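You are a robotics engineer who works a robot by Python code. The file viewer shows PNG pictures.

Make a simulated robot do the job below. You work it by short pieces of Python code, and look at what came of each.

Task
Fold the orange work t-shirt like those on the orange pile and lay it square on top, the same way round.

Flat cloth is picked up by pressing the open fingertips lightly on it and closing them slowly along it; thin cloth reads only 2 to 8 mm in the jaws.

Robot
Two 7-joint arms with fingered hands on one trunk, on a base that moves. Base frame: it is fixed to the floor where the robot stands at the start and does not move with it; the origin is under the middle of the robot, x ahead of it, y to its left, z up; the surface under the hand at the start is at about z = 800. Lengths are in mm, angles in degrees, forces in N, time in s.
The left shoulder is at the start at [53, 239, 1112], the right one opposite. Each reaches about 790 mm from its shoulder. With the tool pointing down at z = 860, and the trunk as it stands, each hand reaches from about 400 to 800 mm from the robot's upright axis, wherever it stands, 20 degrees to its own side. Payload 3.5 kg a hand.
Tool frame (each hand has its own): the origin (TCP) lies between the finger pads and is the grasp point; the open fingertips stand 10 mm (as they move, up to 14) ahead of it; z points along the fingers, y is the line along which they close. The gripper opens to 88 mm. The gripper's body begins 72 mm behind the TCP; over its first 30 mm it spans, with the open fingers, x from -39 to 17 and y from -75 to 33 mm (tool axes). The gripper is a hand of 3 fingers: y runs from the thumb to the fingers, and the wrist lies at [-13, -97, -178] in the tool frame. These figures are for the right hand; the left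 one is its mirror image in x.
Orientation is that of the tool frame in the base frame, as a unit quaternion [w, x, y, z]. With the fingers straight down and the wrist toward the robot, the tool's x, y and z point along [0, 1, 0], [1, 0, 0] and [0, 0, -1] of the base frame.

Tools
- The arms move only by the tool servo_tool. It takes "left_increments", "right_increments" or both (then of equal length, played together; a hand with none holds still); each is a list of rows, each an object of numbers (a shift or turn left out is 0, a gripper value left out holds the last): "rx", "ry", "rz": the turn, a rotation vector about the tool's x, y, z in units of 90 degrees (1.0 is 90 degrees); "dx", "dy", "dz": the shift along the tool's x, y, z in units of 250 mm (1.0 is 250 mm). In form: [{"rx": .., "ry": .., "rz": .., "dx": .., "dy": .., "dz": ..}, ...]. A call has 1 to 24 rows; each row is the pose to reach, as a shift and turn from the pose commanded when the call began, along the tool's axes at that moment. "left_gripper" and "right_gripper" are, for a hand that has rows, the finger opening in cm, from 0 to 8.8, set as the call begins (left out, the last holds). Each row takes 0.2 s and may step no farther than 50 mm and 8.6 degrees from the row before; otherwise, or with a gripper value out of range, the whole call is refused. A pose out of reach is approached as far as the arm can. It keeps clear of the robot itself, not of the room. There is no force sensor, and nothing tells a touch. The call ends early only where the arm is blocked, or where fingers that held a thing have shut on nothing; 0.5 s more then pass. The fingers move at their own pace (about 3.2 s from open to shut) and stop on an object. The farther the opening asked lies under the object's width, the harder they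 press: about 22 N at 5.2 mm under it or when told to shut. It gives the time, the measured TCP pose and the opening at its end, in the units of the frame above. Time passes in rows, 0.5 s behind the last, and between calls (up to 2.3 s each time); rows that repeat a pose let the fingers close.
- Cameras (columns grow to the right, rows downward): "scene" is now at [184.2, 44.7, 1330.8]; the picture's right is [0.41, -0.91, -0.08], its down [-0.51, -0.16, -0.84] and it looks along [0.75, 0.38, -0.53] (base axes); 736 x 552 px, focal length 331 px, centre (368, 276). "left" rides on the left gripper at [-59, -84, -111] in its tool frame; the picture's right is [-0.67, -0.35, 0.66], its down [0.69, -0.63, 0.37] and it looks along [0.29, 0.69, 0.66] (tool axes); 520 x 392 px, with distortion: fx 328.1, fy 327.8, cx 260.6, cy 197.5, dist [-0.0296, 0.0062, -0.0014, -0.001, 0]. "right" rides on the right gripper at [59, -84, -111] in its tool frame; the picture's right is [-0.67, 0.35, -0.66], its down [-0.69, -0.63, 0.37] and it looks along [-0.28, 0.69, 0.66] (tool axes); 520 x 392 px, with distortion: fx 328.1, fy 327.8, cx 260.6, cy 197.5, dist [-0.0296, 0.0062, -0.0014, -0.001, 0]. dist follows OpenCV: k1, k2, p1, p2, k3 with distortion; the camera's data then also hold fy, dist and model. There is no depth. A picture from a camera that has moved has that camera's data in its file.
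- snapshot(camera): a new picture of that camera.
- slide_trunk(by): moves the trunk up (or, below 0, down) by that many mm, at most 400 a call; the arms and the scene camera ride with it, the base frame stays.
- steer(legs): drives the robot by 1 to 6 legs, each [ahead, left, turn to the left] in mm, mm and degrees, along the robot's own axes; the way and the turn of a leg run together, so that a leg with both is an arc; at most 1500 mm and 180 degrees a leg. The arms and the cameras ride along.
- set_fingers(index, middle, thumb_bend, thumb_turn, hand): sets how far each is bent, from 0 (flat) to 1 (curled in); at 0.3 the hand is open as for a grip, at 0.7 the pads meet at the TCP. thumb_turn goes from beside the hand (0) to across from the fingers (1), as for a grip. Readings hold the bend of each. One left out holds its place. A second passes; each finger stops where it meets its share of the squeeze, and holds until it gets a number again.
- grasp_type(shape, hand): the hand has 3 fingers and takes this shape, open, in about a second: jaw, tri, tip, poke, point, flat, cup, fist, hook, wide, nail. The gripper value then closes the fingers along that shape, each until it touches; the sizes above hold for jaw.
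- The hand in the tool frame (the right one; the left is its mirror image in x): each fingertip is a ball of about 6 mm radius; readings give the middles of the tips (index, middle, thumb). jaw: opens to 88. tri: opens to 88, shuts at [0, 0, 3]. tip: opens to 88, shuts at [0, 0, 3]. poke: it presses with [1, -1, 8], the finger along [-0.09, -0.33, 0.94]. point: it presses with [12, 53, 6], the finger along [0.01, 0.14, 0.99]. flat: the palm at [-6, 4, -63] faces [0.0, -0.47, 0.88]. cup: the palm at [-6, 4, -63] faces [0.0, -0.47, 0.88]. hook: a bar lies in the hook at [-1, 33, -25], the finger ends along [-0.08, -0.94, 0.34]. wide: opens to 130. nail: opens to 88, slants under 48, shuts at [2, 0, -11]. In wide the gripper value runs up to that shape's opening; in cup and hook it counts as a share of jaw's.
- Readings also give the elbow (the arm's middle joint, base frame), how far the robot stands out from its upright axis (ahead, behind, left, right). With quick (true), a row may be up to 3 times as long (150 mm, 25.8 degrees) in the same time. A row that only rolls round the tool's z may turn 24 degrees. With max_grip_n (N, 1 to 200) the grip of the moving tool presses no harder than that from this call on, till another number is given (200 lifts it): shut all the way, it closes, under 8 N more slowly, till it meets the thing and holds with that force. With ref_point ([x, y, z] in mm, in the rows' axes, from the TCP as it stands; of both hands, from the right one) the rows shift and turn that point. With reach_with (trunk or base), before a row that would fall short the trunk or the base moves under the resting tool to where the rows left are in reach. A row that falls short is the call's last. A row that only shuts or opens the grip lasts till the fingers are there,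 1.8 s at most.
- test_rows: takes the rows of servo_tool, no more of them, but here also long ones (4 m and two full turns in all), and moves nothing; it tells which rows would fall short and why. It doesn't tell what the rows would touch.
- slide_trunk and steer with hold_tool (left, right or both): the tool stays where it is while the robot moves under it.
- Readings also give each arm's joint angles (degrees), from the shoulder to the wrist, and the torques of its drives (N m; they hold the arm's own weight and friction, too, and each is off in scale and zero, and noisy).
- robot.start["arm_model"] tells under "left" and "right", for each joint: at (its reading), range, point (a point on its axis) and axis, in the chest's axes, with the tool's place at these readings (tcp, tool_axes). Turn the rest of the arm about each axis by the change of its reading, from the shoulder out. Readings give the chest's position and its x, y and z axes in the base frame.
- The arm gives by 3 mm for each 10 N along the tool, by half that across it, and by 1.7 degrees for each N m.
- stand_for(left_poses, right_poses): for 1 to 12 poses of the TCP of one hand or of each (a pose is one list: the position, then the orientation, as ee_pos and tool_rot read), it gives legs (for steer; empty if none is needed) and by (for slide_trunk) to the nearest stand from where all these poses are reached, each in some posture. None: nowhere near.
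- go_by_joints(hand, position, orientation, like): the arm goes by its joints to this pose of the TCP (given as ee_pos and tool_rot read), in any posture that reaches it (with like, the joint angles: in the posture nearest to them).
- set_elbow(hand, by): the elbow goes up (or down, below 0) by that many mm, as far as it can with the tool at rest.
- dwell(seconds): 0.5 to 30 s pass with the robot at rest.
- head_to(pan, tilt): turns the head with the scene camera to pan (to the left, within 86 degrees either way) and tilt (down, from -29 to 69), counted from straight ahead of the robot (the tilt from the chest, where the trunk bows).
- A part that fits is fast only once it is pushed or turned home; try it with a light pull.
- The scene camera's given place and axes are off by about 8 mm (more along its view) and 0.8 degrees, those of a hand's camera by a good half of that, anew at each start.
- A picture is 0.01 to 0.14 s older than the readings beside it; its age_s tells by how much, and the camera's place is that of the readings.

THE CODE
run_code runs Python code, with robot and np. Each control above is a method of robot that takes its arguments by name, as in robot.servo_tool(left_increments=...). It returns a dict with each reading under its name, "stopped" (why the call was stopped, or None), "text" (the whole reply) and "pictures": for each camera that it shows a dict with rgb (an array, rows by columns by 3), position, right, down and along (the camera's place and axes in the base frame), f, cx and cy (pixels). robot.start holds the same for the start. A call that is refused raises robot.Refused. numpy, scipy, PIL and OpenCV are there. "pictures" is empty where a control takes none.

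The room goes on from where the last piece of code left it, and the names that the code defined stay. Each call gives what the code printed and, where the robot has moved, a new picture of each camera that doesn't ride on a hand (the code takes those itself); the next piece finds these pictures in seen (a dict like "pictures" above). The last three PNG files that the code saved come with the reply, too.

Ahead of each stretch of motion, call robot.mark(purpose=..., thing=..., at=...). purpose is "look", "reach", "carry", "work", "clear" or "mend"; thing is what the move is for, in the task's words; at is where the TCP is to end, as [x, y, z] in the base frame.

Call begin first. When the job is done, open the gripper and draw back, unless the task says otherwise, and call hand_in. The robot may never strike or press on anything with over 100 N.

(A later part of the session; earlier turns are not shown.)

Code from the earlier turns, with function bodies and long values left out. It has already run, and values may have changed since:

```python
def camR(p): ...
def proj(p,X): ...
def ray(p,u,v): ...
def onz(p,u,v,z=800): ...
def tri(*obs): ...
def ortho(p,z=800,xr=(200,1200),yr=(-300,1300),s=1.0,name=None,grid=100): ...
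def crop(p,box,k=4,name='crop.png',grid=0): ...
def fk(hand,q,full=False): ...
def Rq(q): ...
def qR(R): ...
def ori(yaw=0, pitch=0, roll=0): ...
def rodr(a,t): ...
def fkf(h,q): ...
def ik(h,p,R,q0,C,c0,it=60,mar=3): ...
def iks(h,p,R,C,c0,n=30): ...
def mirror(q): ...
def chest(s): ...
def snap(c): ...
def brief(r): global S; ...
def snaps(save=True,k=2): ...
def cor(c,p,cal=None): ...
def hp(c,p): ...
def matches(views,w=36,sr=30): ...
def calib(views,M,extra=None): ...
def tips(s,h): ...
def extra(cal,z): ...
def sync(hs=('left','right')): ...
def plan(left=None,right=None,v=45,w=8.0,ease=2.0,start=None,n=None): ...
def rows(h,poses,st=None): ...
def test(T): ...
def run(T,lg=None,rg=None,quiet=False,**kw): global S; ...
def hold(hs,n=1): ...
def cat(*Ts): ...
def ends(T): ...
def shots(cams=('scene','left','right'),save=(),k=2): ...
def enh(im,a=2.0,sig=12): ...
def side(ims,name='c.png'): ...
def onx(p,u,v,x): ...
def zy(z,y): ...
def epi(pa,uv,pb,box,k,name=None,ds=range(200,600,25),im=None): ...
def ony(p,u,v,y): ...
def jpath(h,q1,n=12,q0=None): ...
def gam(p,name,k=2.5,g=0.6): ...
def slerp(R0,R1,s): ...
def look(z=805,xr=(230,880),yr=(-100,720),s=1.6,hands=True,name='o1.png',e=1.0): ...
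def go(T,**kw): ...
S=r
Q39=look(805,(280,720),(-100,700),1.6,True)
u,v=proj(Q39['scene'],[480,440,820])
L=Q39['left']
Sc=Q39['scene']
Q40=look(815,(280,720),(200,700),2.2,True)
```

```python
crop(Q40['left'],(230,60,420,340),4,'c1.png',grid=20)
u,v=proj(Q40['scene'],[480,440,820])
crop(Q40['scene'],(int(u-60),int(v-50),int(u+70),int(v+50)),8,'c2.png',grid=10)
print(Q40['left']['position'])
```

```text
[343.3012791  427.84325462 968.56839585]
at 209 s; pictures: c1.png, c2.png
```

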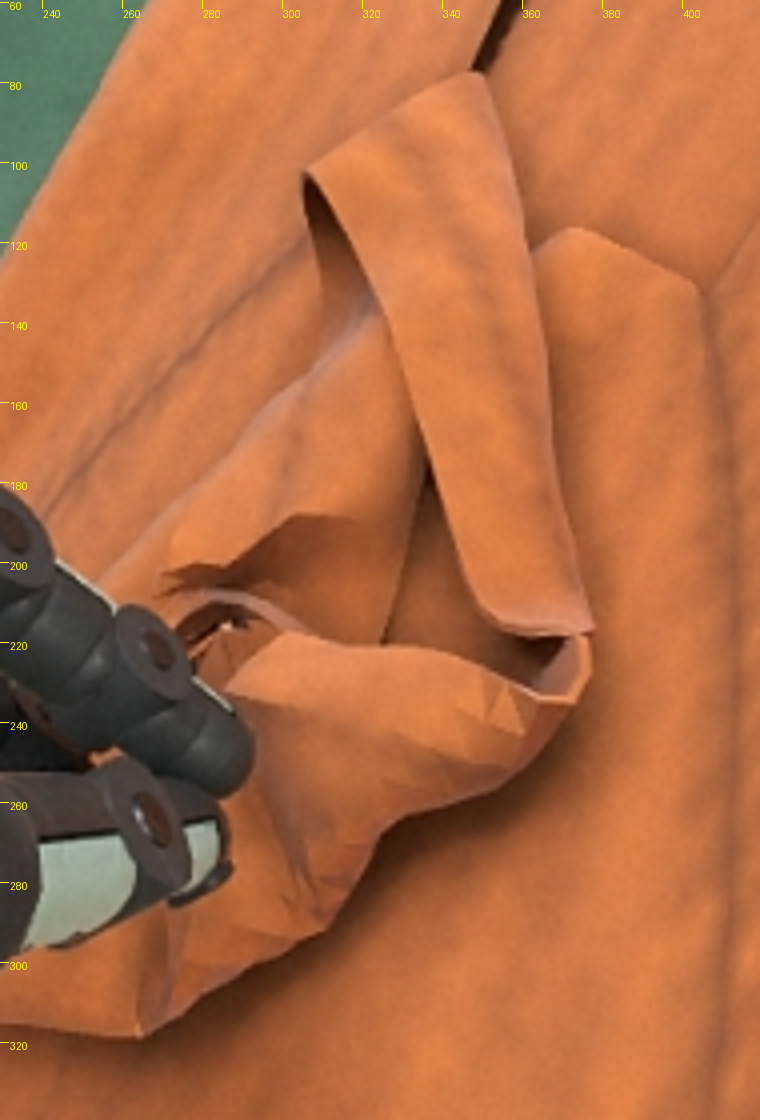

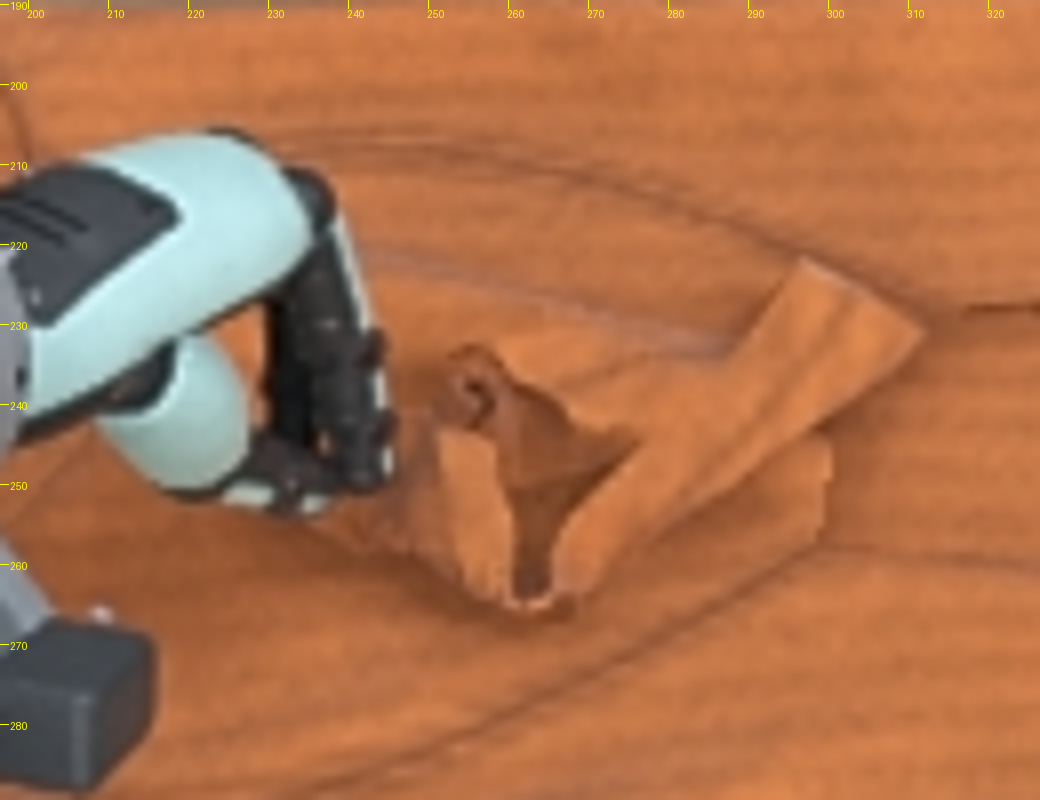

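```python
L=Q40['left'];Sc=Q40['scene'];L0=Q39['left']
for nm,a,b in [('lower corner outer',(349,77),(312,231)),('lower corner inner',(306,102),(297,222)),('loop',(377,228),(262,265)),('top corner loop',(285,206),(256,232.5)),('white speck',(286,216),(256,239)),('band start',(286,232),(251.5,243)),('near cuff corner',(374,116),(299,244)),('band end',(352,212),(266,257))]:
    print(nm,tri((L,*a),(Sc,*b)))
for nm,a,b in [('lower corner outer',(349,77),(423,126)),('lower corner inner',(306,102),(377,149)),('near cuff corner',(374,116),(451,168)),('shoulder bend',(265,319),(348,370)),('near cuff c2',(404,132),(487,186))]:
    print(nm,tri((L,*a),(L0,*b)))
```

```text
lower corner outer (array([499.10693591, 340.12618324, 819.58700133]), [0.07064785646397555, 0.07064785646383318])
lower corner inner (array([512.49521675, 367.2105946 , 829.31025097]), [0.17279997261470556, 0.17279997261470922])
loop (array([420.80628822, 419.25571092, 833.11674805]), [1.0329096270251448, 1.032909627025067])
top corner loop (array([484.57429852, 435.79680451, 830.7039389 ]), [5.187494603553879, 5.187494603554087])
white speck (array([475.80948105, 437.92883383, 829.43165669]), [0.7710205419561434, 0.7710205419560081])
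band start (array([467.31195784, 444.90833993, 830.87998491]), [0.053157221160576584, 0.053157221160454994])
near cuff corner (array([469.73608251, 361.59017787, 817.48013833]), [2.4811892720857793, 2.481189272085845])
band end (array([441.73984424, 417.42675735, 824.34202358]), [0.4533701393719088, 0.45337013937187143])
lower corner outer (array([497.78050729, 340.6408789 , 820.92213969]), [0.2621468689876437, 0.26214686898767825])
lower corner inner (array([515.06180108, 365.98819017, 826.99631714]), [0.16513055313301536, 0.165130553132982])
near cuff corner (array([472.90622007, 358.06107947, 809.8359996 ]), [0.06297301765132025, 0.06297301765136656])
shoulder bend (array([458.52830757, 494.10292293, 817.61252889]), [0.6417229103638257, 0.6417229103638593])
near cuff c2 (array([451.37447748, 361.27230839, 805.84604638]), [0.5806081219651025, 0.5806081219649903])
at 209 s; pictures: none, as the robot has not moved
```

```python
robot.mark(purpose='mend',thing='far sleeve cuff of the orange t-shirt',at=[479,441,828])
go(plan(left=[[462,447,862],[479,441,855]],v=12),lg=3.2,quiet=True)
go(plan(left=[[479,441,828]],v=12),quiet=True)
print(S['left_gripper_opening'] if 'left_gripper_opening' in S else [k for k in S if 'left' in k])
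run(hold(['left'],1),lg=0,quiet=True)
robot.mark(purpose='work',thing='far sleeve cuff of the orange t-shirt',at=[440,462,852])
go(plan(left=[[468,447,848],[440,462,852]],v=20))
Q41=look(815,(280,720),(200,700),2.2,True)
```

```text
['left_ee_pos', 'left_tool_rot', 'left_opening', 'left_shape', 'left_bend', 'left_fingertips', 'left_joint angles', 'left_joint torques', 'left_elbow', "left joints allow a turn about the tool's z of", 'trunk travel left (down, up)']
t 215.4 stopped None base [44.7, 233.3, -0.1] trunk [-251.0, 203.0] chest [51.6, 234.0, 1175.0] head [0.0, 58.0]
  left [439.3, 462.5, 852.0] [0.0, 0.819, 0.574, 0.001] open 0.0 q [59.8, 80.5, -85.0, 133.0, 39.2, -55.3, 89.4] el [245.0, 740.0, 1164.0]
  right [581.7, -28.0, 821.4] [0.0, 0.017, 1.0, 0.0] open 0.0 q [47.5, 45.4, -33.6, 63.9, 121.5, -92.3, -50.5] el [307.0, -176.0, 1032.0]
  ! left joints allow a turn about the tool's z of: [30.0, -60.0]
at 215 s; pictures: scene, o1.png, hands.png
```

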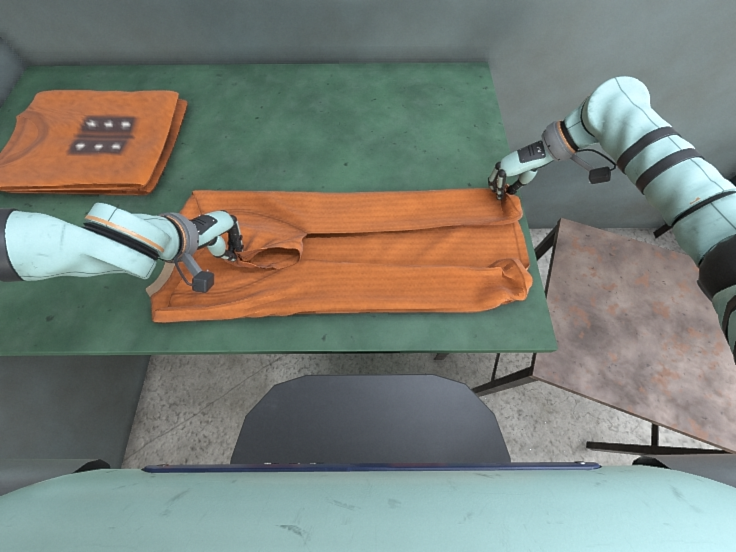

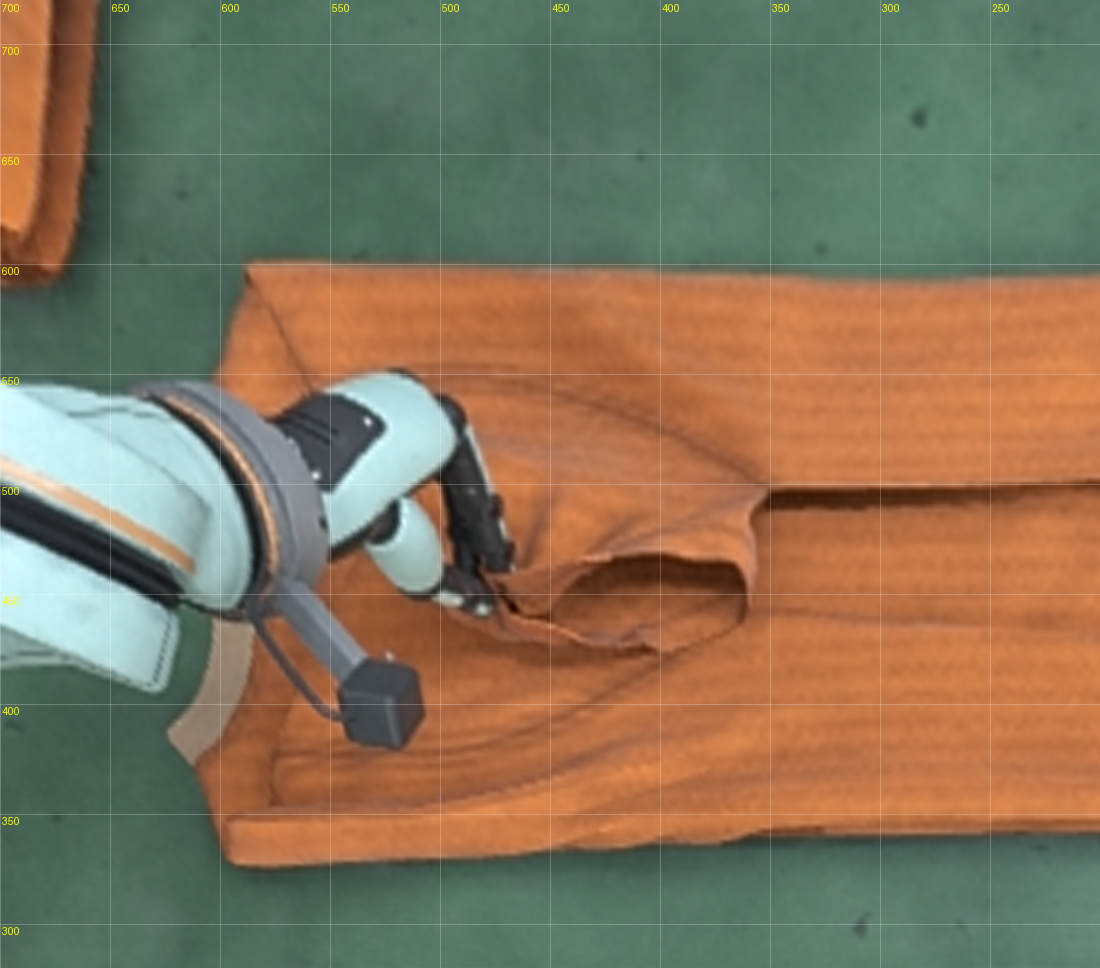

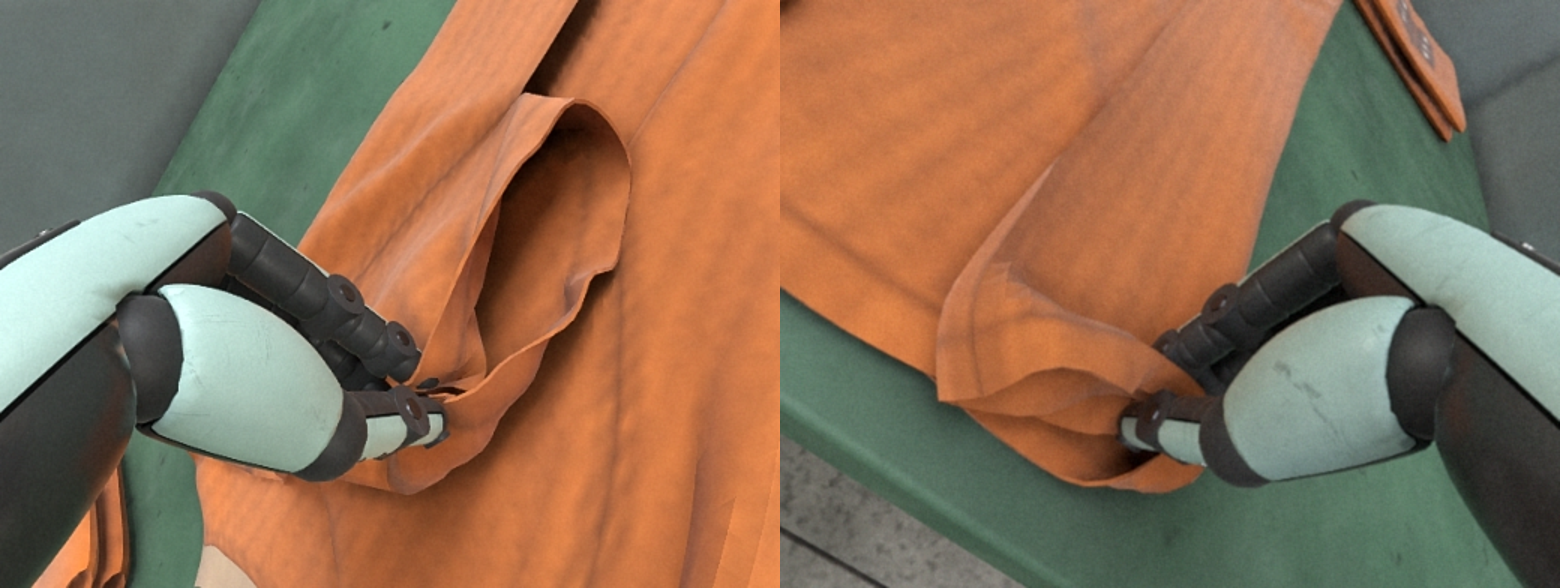

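```python
go(plan(left=[[442,462,828]],v=12),quiet=True)
robot.mark(purpose='clear',thing='far sleeve cuff of the orange t-shirt',at=[442,462,885])
run(hold(['left'],1),lg=2.4,quiet=True)
go(plan(left=[[442,462,850],[440,452,890]],v=20))
Q42=look(808,(280,720),(-100,700),1.6,True)
```

```text
t 219.7 stopped None base [44.7, 233.3, -0.1] trunk [-251.0, 203.0] chest [51.4, 234.0, 1175.5] head [0.0, 58.0]
  left [439.7, 452.9, 889.7] [0.0, 0.82, 0.573, 0.001] open 25.2 q [66.1, 82.6, -84.9, 137.0, 47.1, -58.7, 89.3] el [247.0, 739.0, 1187.0]
  right [581.7, -28.2, 821.3] [0.0, 0.017, 1.0, 0.0] open 0.0 q [47.4, 45.4, -33.6, 63.8, 121.5, -92.3, -50.6] el [307.0, -176.0, 1032.0]
  ! left joints allow a turn about the tool's z of: [30.0, -50.0]
at 220 s; pictures: scene, o1.png, hands.png
```

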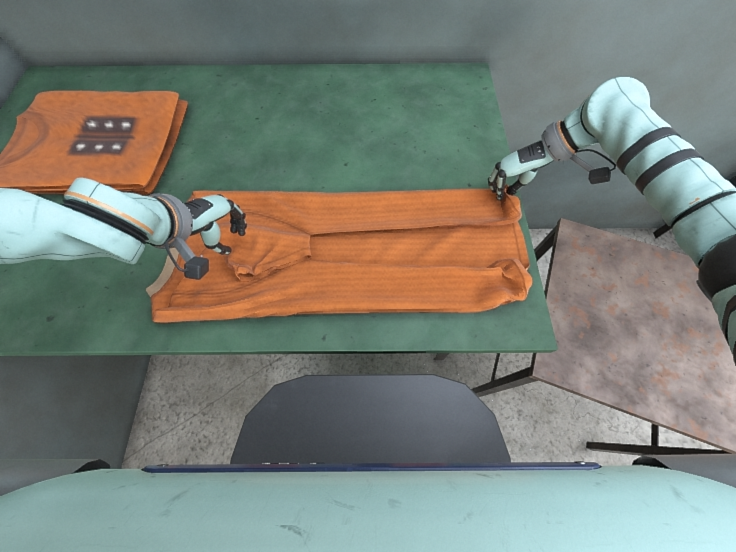

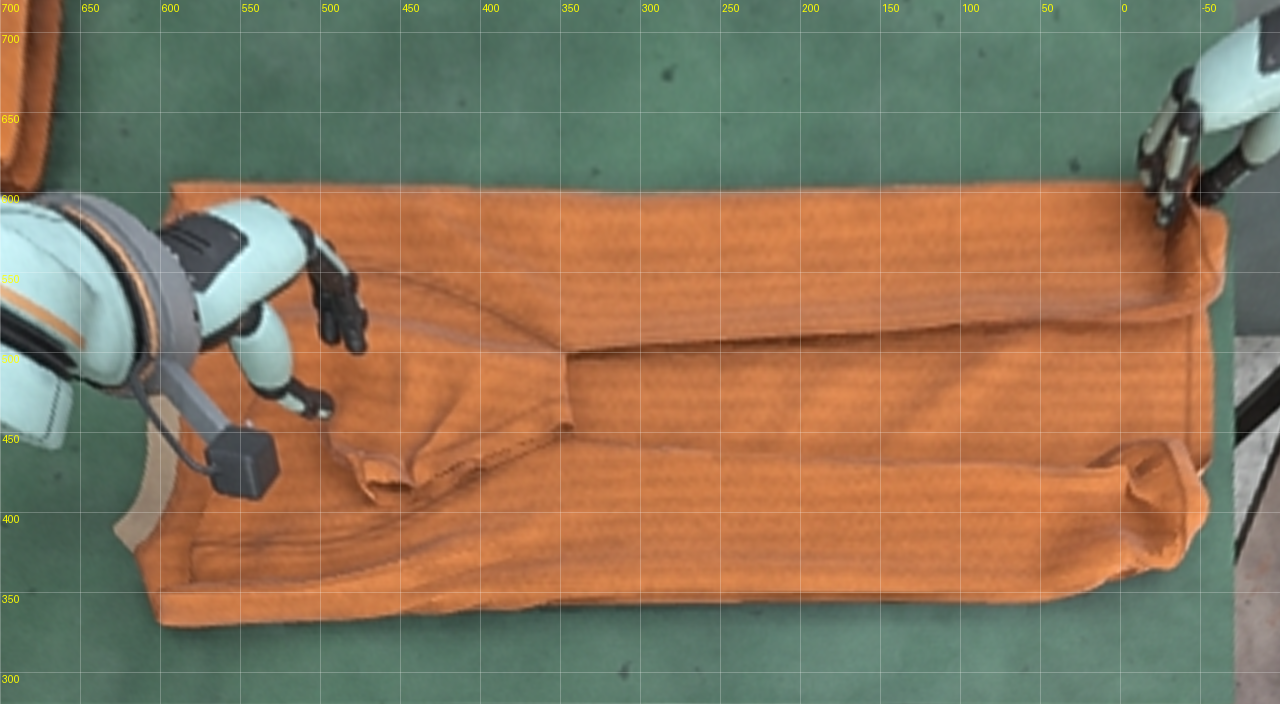

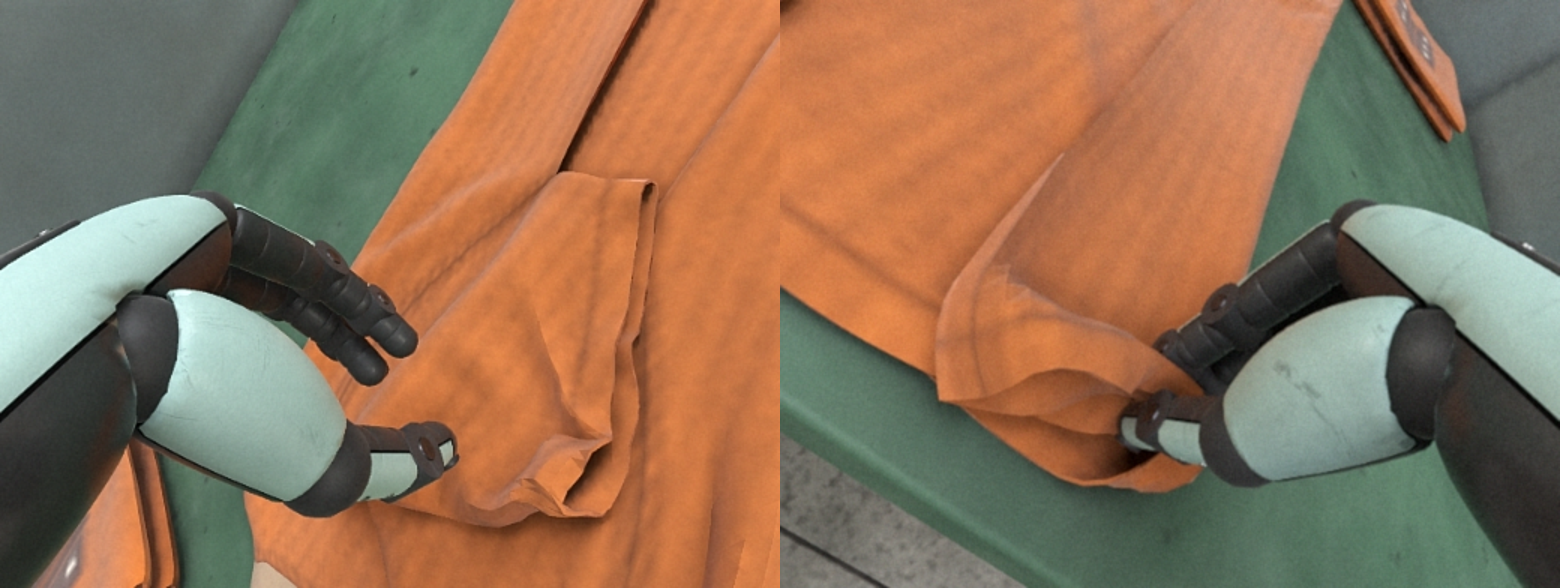

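```python
robot.mark(purpose='reach',thing='near hem corner of the orange t-shirt',at=[388,-22,812])
T=plan(left=[(np.array([430,250,915.]),ori(-60,0)),(np.array([400,40,895.]),ori(-86,0)),(np.array([390,-18,872.]),ori(-88,0))],v=48)
print(len(T['left']))
go(T,lg=5.2)
Q43=look(808,(280,720),(-120,300),2.6,True)
```

```text
13
t 223.4 stopped None base [44.7, 233.3, -0.1] trunk [-251.0, 203.0] chest [52.1, 231.9, 1175.2] head [0.0, 58.0]
  left [389.6, -16.9, 872.6] [0.0, 1.0, 0.017, -0.003] open 50.2 q [90.0, 0.5, -86.9, 75.2, 89.1, -45.6, 19.9] el [384.0, 360.0, 1126.0]
  right [581.8, -29.0, 821.0] [0.0, 0.017, 1.0, 0.0] open 0.0 q [47.4, 45.5, -33.7, 64.1, 121.5, -92.2, -50.3] el [307.0, -176.0, 1032.0]
  ! left joints allow a turn about the tool's z of: [40.0, -60.0]
at 223 s; pictures: scene, o1.png, hands.png
```

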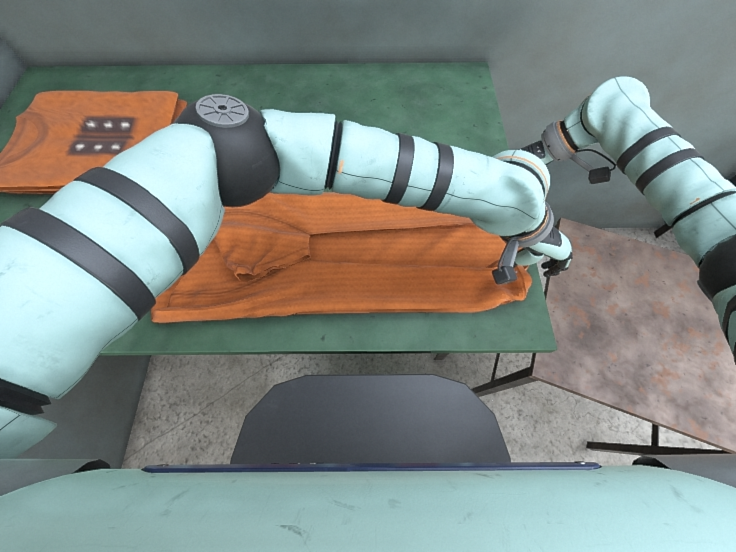

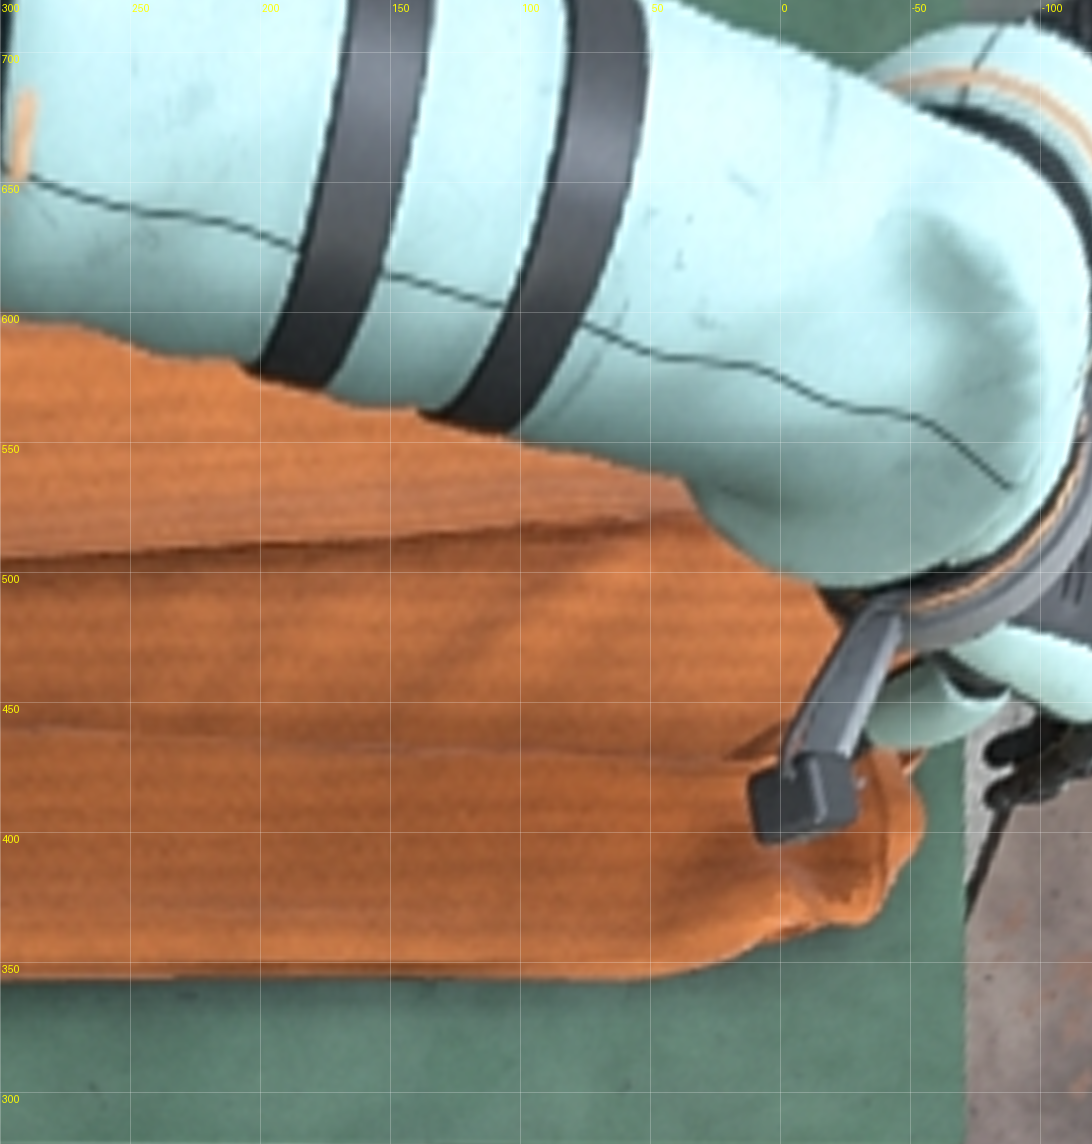

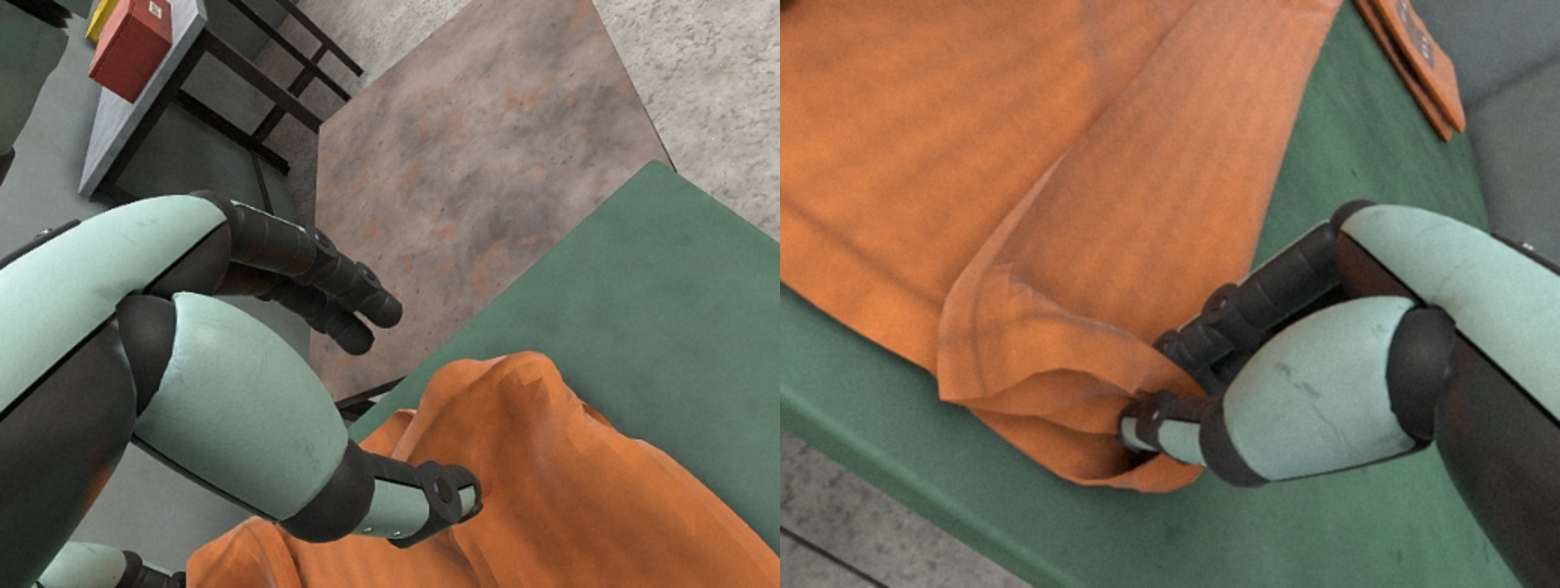

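```python
crop(Q43['left'],(200,200,480,392),4,'c1.png',grid=20)
u,v=proj(Q42['scene'],[400,-20,815])
crop(Q42['scene'],(int(u-50),int(v-60),int(u+40),int(v+40)),10,'c2.png',grid=10)
for pt in [(357,234),(305,240),(270,273),(385,268),(430,293),(400,278)]:
    print(pt,[onz(Q43['left'],*pt,z).round(0) for z in (802,815,830)])
```

```text
(357, 234) [array([365., -41., 802.]), array([362., -33., 815.]), array([359., -24., 830.])]
(305, 240) [array([397., -62., 802.]), array([392., -53., 815.]), array([386., -43., 830.])]
(270, 273) [array([432., -60., 802.]), array([425., -51., 815.]), array([416., -41., 830.])]
(385, 268) [array([363., -13., 802.]), array([361.,  -8., 815.]), array([358.,  -1., 830.])]
(430, 293) [array([352.,  10., 802.]), array([350.,  14., 815.]), array([348.,  19., 830.])]
(400, 278) [array([360.,  -4., 802.]), array([357.,   1., 815.]), array([355.,   6., 830.])]
at 223 s; pictures: c1.png, c2.png
```

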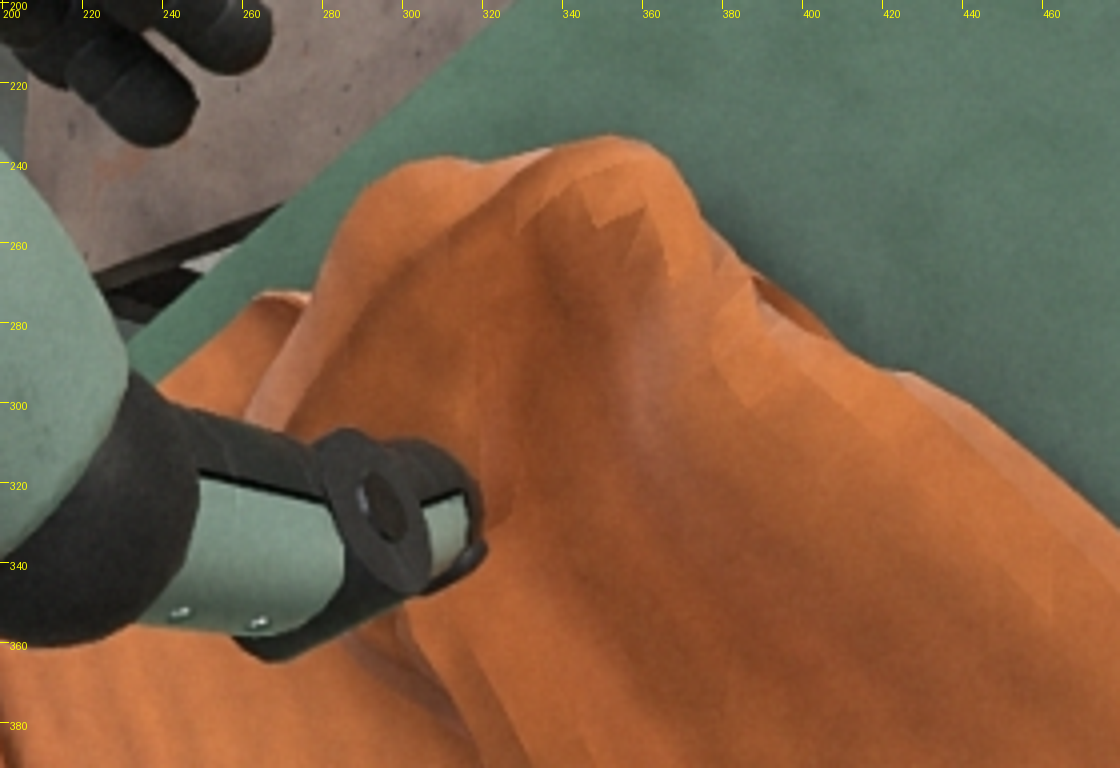

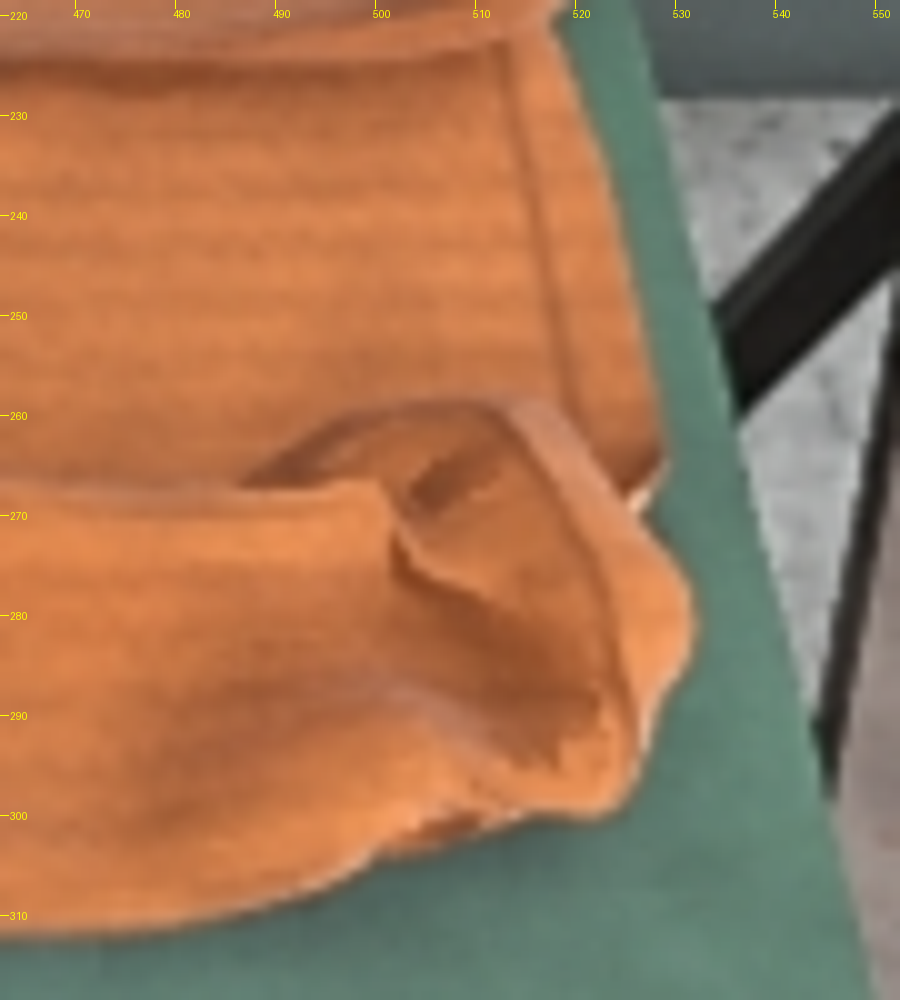

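```python
go(plan(left=[[381,-26,845],[381,-26,811.5]],v=22),lg=5.6,quiet=True)
run(hold(['left'],1),lg=0,quiet=True)
brief(S)
robot.mark(purpose='work',thing='hem of the orange t-shirt, half fold',at=[381,-10,880])
go(plan(left=[[380,-24,840],[378,-12,880]],right=[[582,-26,842],[582,-14,880]],v=25))
Q44=look(808,(280,720),(-120,300),2.0,True)
```

```text
t 227.8 stopped None base [44.7, 233.3, -0.1] trunk [-251.0, 203.0] chest [51.6, 232.3, 1174.7] head [0.0, 58.0]
  left [381.4, -24.6, 813.0] [-0.002, 1.0, 0.017, -0.003] open 0.0 q [84.3, -5.1, -91.4, 66.9, 85.6, -40.3, 15.6] el [367.0, 343.0, 1090.0]
  right [581.5, -29.0, 821.3] [0.0, 0.017, 1.0, 0.0] open 0.0 q [47.4, 45.5, -33.6, 64.1, 121.5, -92.3, -50.3] el [307.0, -176.0, 1032.0]
  ! left joints allow a turn about the tool's z of: [30.0, 0.0]
t 229.2 stopped None base [44.7, 233.3, -0.1] trunk [-251.0, 203.0] chest [52.2, 231.9, 1174.7] head [0.0, 58.0]
  left [378.5, -10.9, 880.2] [0.0, 1.0, 0.017, -0.003] open 0.0 q [91.4, 2.2, -87.6, 80.0, 86.8, -45.7, 25.0] el [389.0, 366.0, 1134.0]
  right [582.0, -13.2, 880.9] [0.0, 0.018, 1.0, 0.0] open 0.0 q [50.7, 49.7, -34.1, 72.7, 125.0, -95.0, -40.2] el [312.0, -189.0, 1056.0]
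  ! left joints allow a turn about the tool's z of: [50.0, -60.0]
  ! right joints allow a turn about the tool's z of: [150.0, -190.0]
at 229 s; pictures: scene, o1.png, hands.png
```

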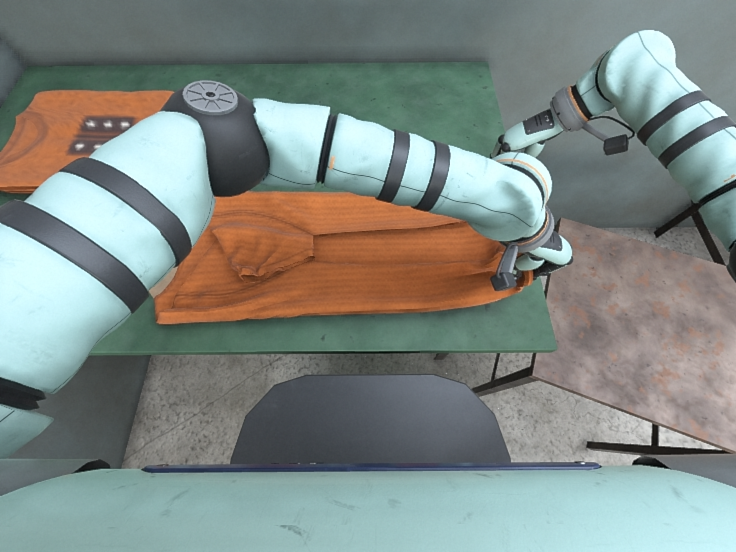

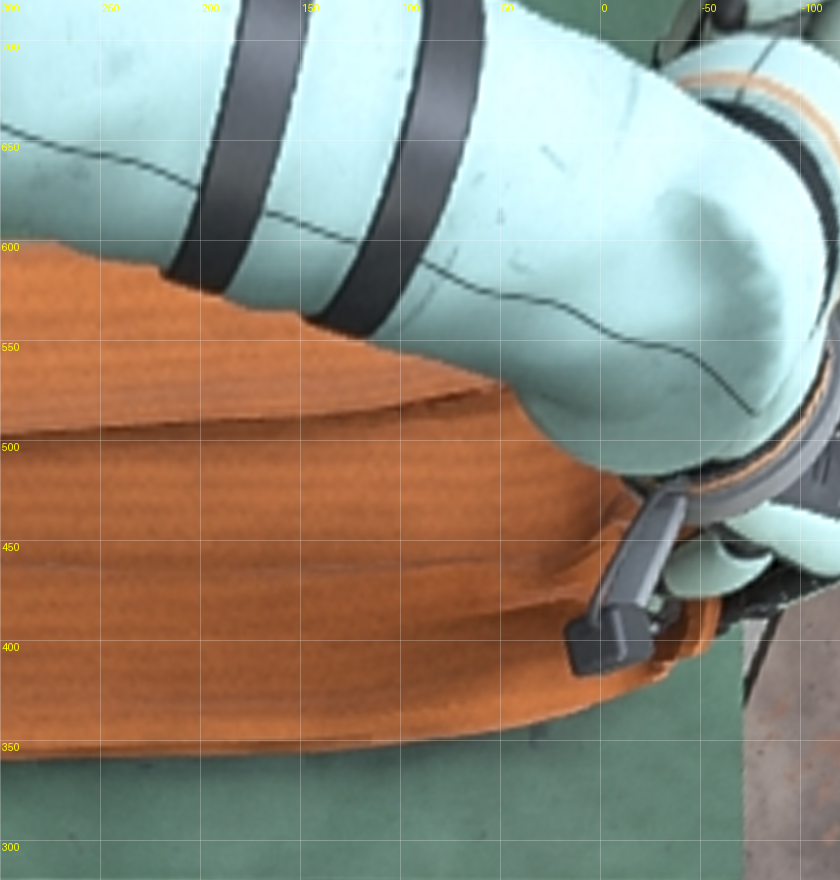

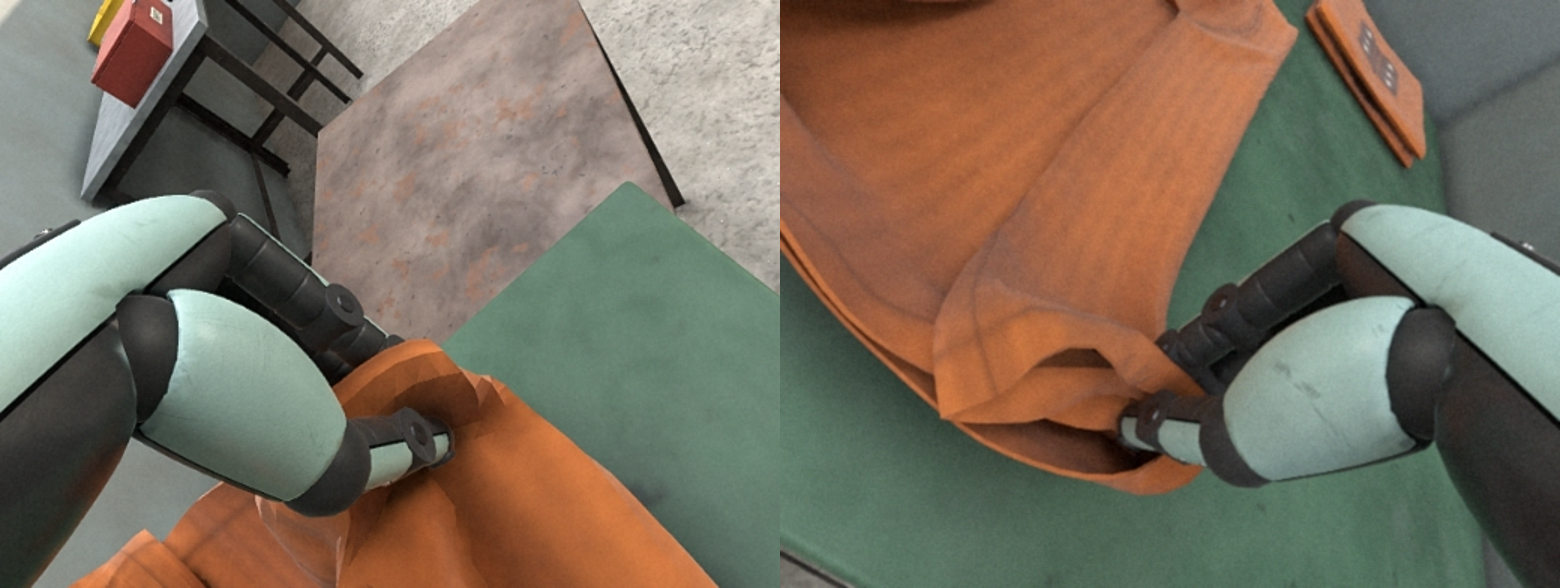

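```python
robot.mark(purpose='work',thing='hem of the orange t-shirt, half fold',at=[375,275,1095])
T=plan(left=[(np.array([376,110,955.]),ori(-89,8)),(np.array([374,275,1092.]),ori(-90,15))],right=[(np.array([581,110,955.]),ori(89,0)),(np.array([579,275,1092.]),ori(90,0))],v=32)
print(len(T['left'])); print(test(T))
```

```text
14
14 rows: every row is in reach
left fingertips at the last pose, as now bent (base frame): [[369.0, 280.0, 1090.0], [384.0, 279.0, 1089.0], [374.0, 292.0, 1086.0]]
right fingertips at the last pose, as now bent (base frame): [[572.0, 279.0, 1089.0], [587.0, 278.0, 1090.0], [577.0, 267.0, 1090.0]]
{'stopped': None, 'text': 'every row is in reach\nleft fingertips at the last pose, as now bent (base frame): [[369.0, 280.0, 1090.0], [384.0, 279.0, 1089.0], [374.0, 292.0, 1086.0]]\nright fingertips at the last pose, as now bent (base frame): [[572.0, 279.0, 1089.0], [587.0, 278.0, 1090.0], [577.0, 267.0, 1090.0]]', 'every row is in reach': '', 'left fingertips at the last pose, as now bent (base frame)': [[369.0, 280.0, 1090.0], [384.0, 279.0, 1089.0], [374.0, 292.0, 1086.0]], 'right fingertips at the last pose, as now bent (base frame)': [[572.0, 279.0, 1089.0], [587.0, 278.0, 1090.0], [577.0, 267.0, 1090.0]], 'pictures': {}}
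at 229 s; pictures: scene
```

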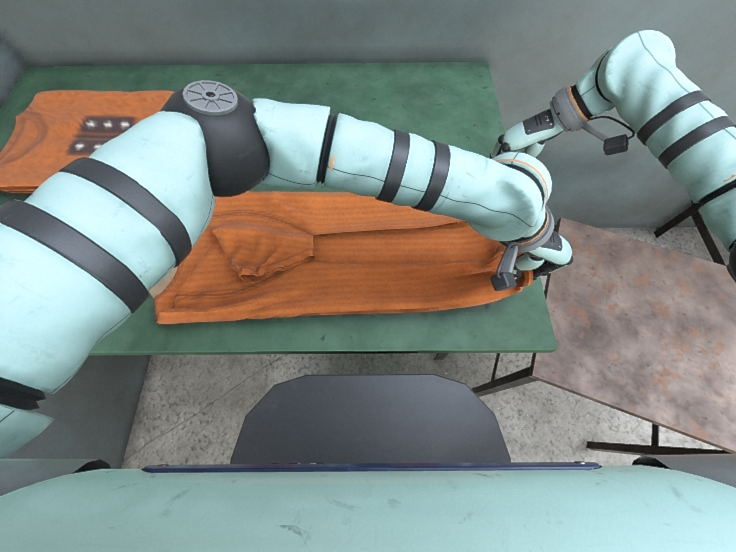

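```python
go(T)
Q45=look(808,(280,720),(100,700),1.6,True)
```

```text
t 233.4 stopped None base [44.7, 233.3, 0.0] trunk [-251.0, 203.0] chest [52.2, 234.5, 1175.4] head [0.0, 58.0]
  left [374.3, 275.5, 1091.9] [0.132, 0.991, 0.002, -0.001] open 0.0 q [89.7, 73.6, -68.0, 133.9, 126.0, -42.4, -5.5] el [305.0, 692.0, 1247.0]
  right [578.4, 276.3, 1092.5] [0.001, 0.001, 1.0, -0.001] open 0.0 q [88.2, 27.1, -46.3, 69.4, 124.6, -96.2, -3.0] el [411.0, -27.0, 1175.0]
  ! left joints allow a turn about the tool's z of: [60.0, -20.0]
  ! right joints allow a turn about the tool's z of: [150.0, -40.0]
at 233 s; pictures: scene, o1.png, hands.png
```

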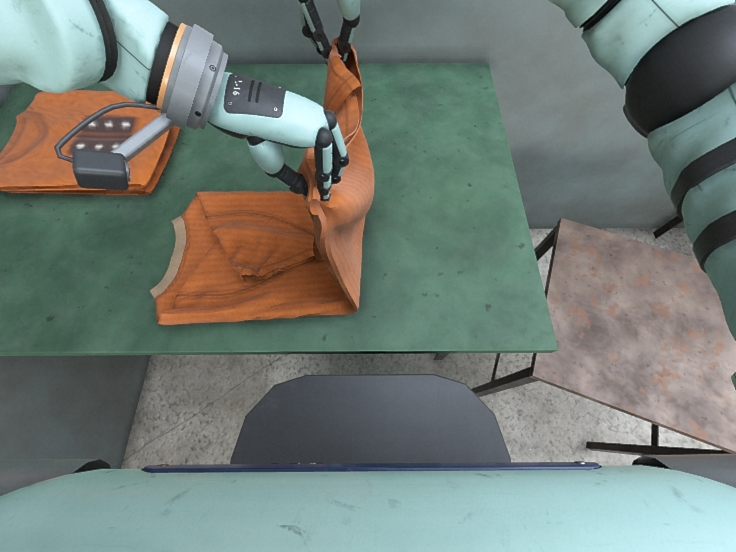

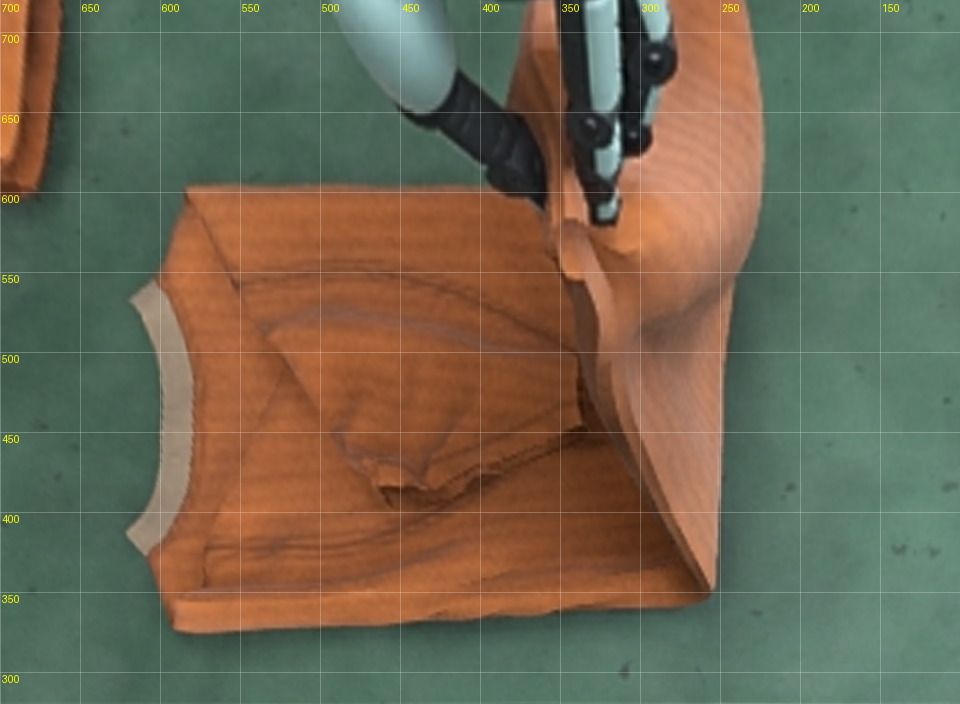

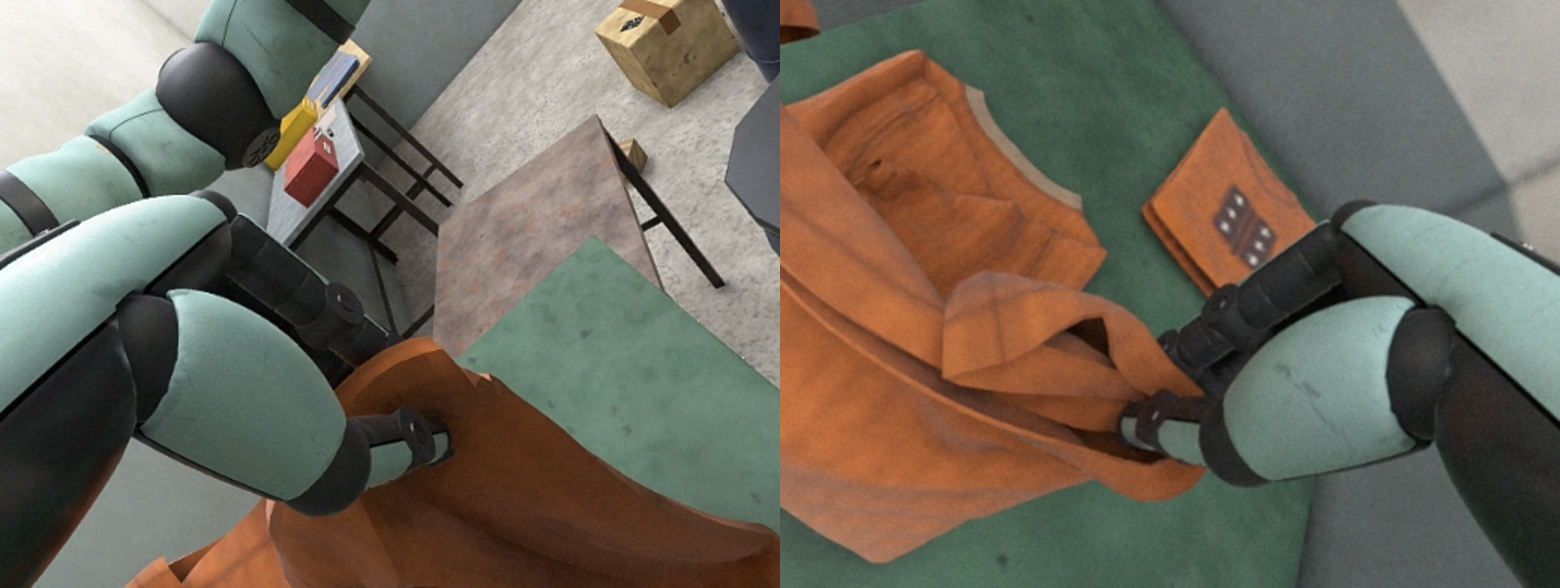

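```python
robot.mark(purpose='work',thing='hem of the orange t-shirt, half fold',at=[374,275,1092])
r=robot.steer(legs=[[0,297,0]],hold_tool='both'); S=r; brief(r); sync()
print(r['text'][:1500])
Q46=look(808,(280,950),(150,1100),1.3,True)
```

```text
t 240.5 stopped None base [40.6, 532.5, 0.2] trunk [-255.0, 200.0] chest [50.6, 530.3, 1178.5] head [0.0, 58.0]
  left [374.4, 275.5, 1091.7] [0.131, 0.991, 0.002, 0.0] open 0.0 q [111.2, 16.9, -78.8, 93.3, 100.4, -36.8, 25.4] el [395.0, 703.0, 1269.0]
  right [578.2, 275.3, 1092.8] [0.001, 0.001, 1.0, 0.0] open 0.0 q [71.5, 61.1, -36.1, 75.2, 149.1, -114.5, -19.7] el [332.0, 94.0, 1172.0]
clock: 240.5
left_ee_pos: [374.4, 275.5, 1091.7]
left_tool_rot: [0.131, 0.991, 0.002, 0.0]
left_opening: 0.0
left_shape: jaw
left_bend: [0.72, 0.73, 0.6, 1.0]
left_fingertips: [[-4.8, -3.4, 0.8], [10.2, -3.1, 1.7], [0.4, -15.6, 1.8]]
left_joint angles: [111.2, 16.9, -78.8, 93.3, 100.4, -36.8, 25.4]
left_joint torques: [12.25, 5.51, 6.36, -1.69, -0.07, 0.4, -0.04]
left_elbow: [395.0, 703.0, 1269.0]
right_ee_pos: [578.2, 275.3, 1092.8]
right_tool_rot: [0.001, 0.001, 1.0, 0.0]
right_opening: 0.0
right_shape: jaw
right_bend: [0.7, 0.71, 0.7, 1.0]
right_fingertips: [[5.9, 2.6, 3.9], [-9.1, 1.9, 3.1], [1.0, -9.2, 3.1]]
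right_joint angles: [71.5, 61.1, -36.1, 75.2, 149.1, -114.5, -19.7]
right_joint torques: [12.14, 5.82, 5.09, 0.5, 0.33, 0.18, 0.0]
right_elbow: [332.0, 94.0, 1172.0]
trunk travel left (down, up): [-255.0, 200.0]
robot x, y, heading: [40.6, 532.5, 0.2]
stands out: [600.0, 250.0, 300.0, 510.0]
chest position: [50.6, 530.3, 1178.5]
chest axes: [[0.9939, 0.0026, -0.1103], [-0.0025, 1.0, 0.0016], [0.1103, -0.0013, 0.9939]]
head pan, tilt: [0.0, 58.0]
at 241 s; pictures: scene, o1.png, hands.png
```

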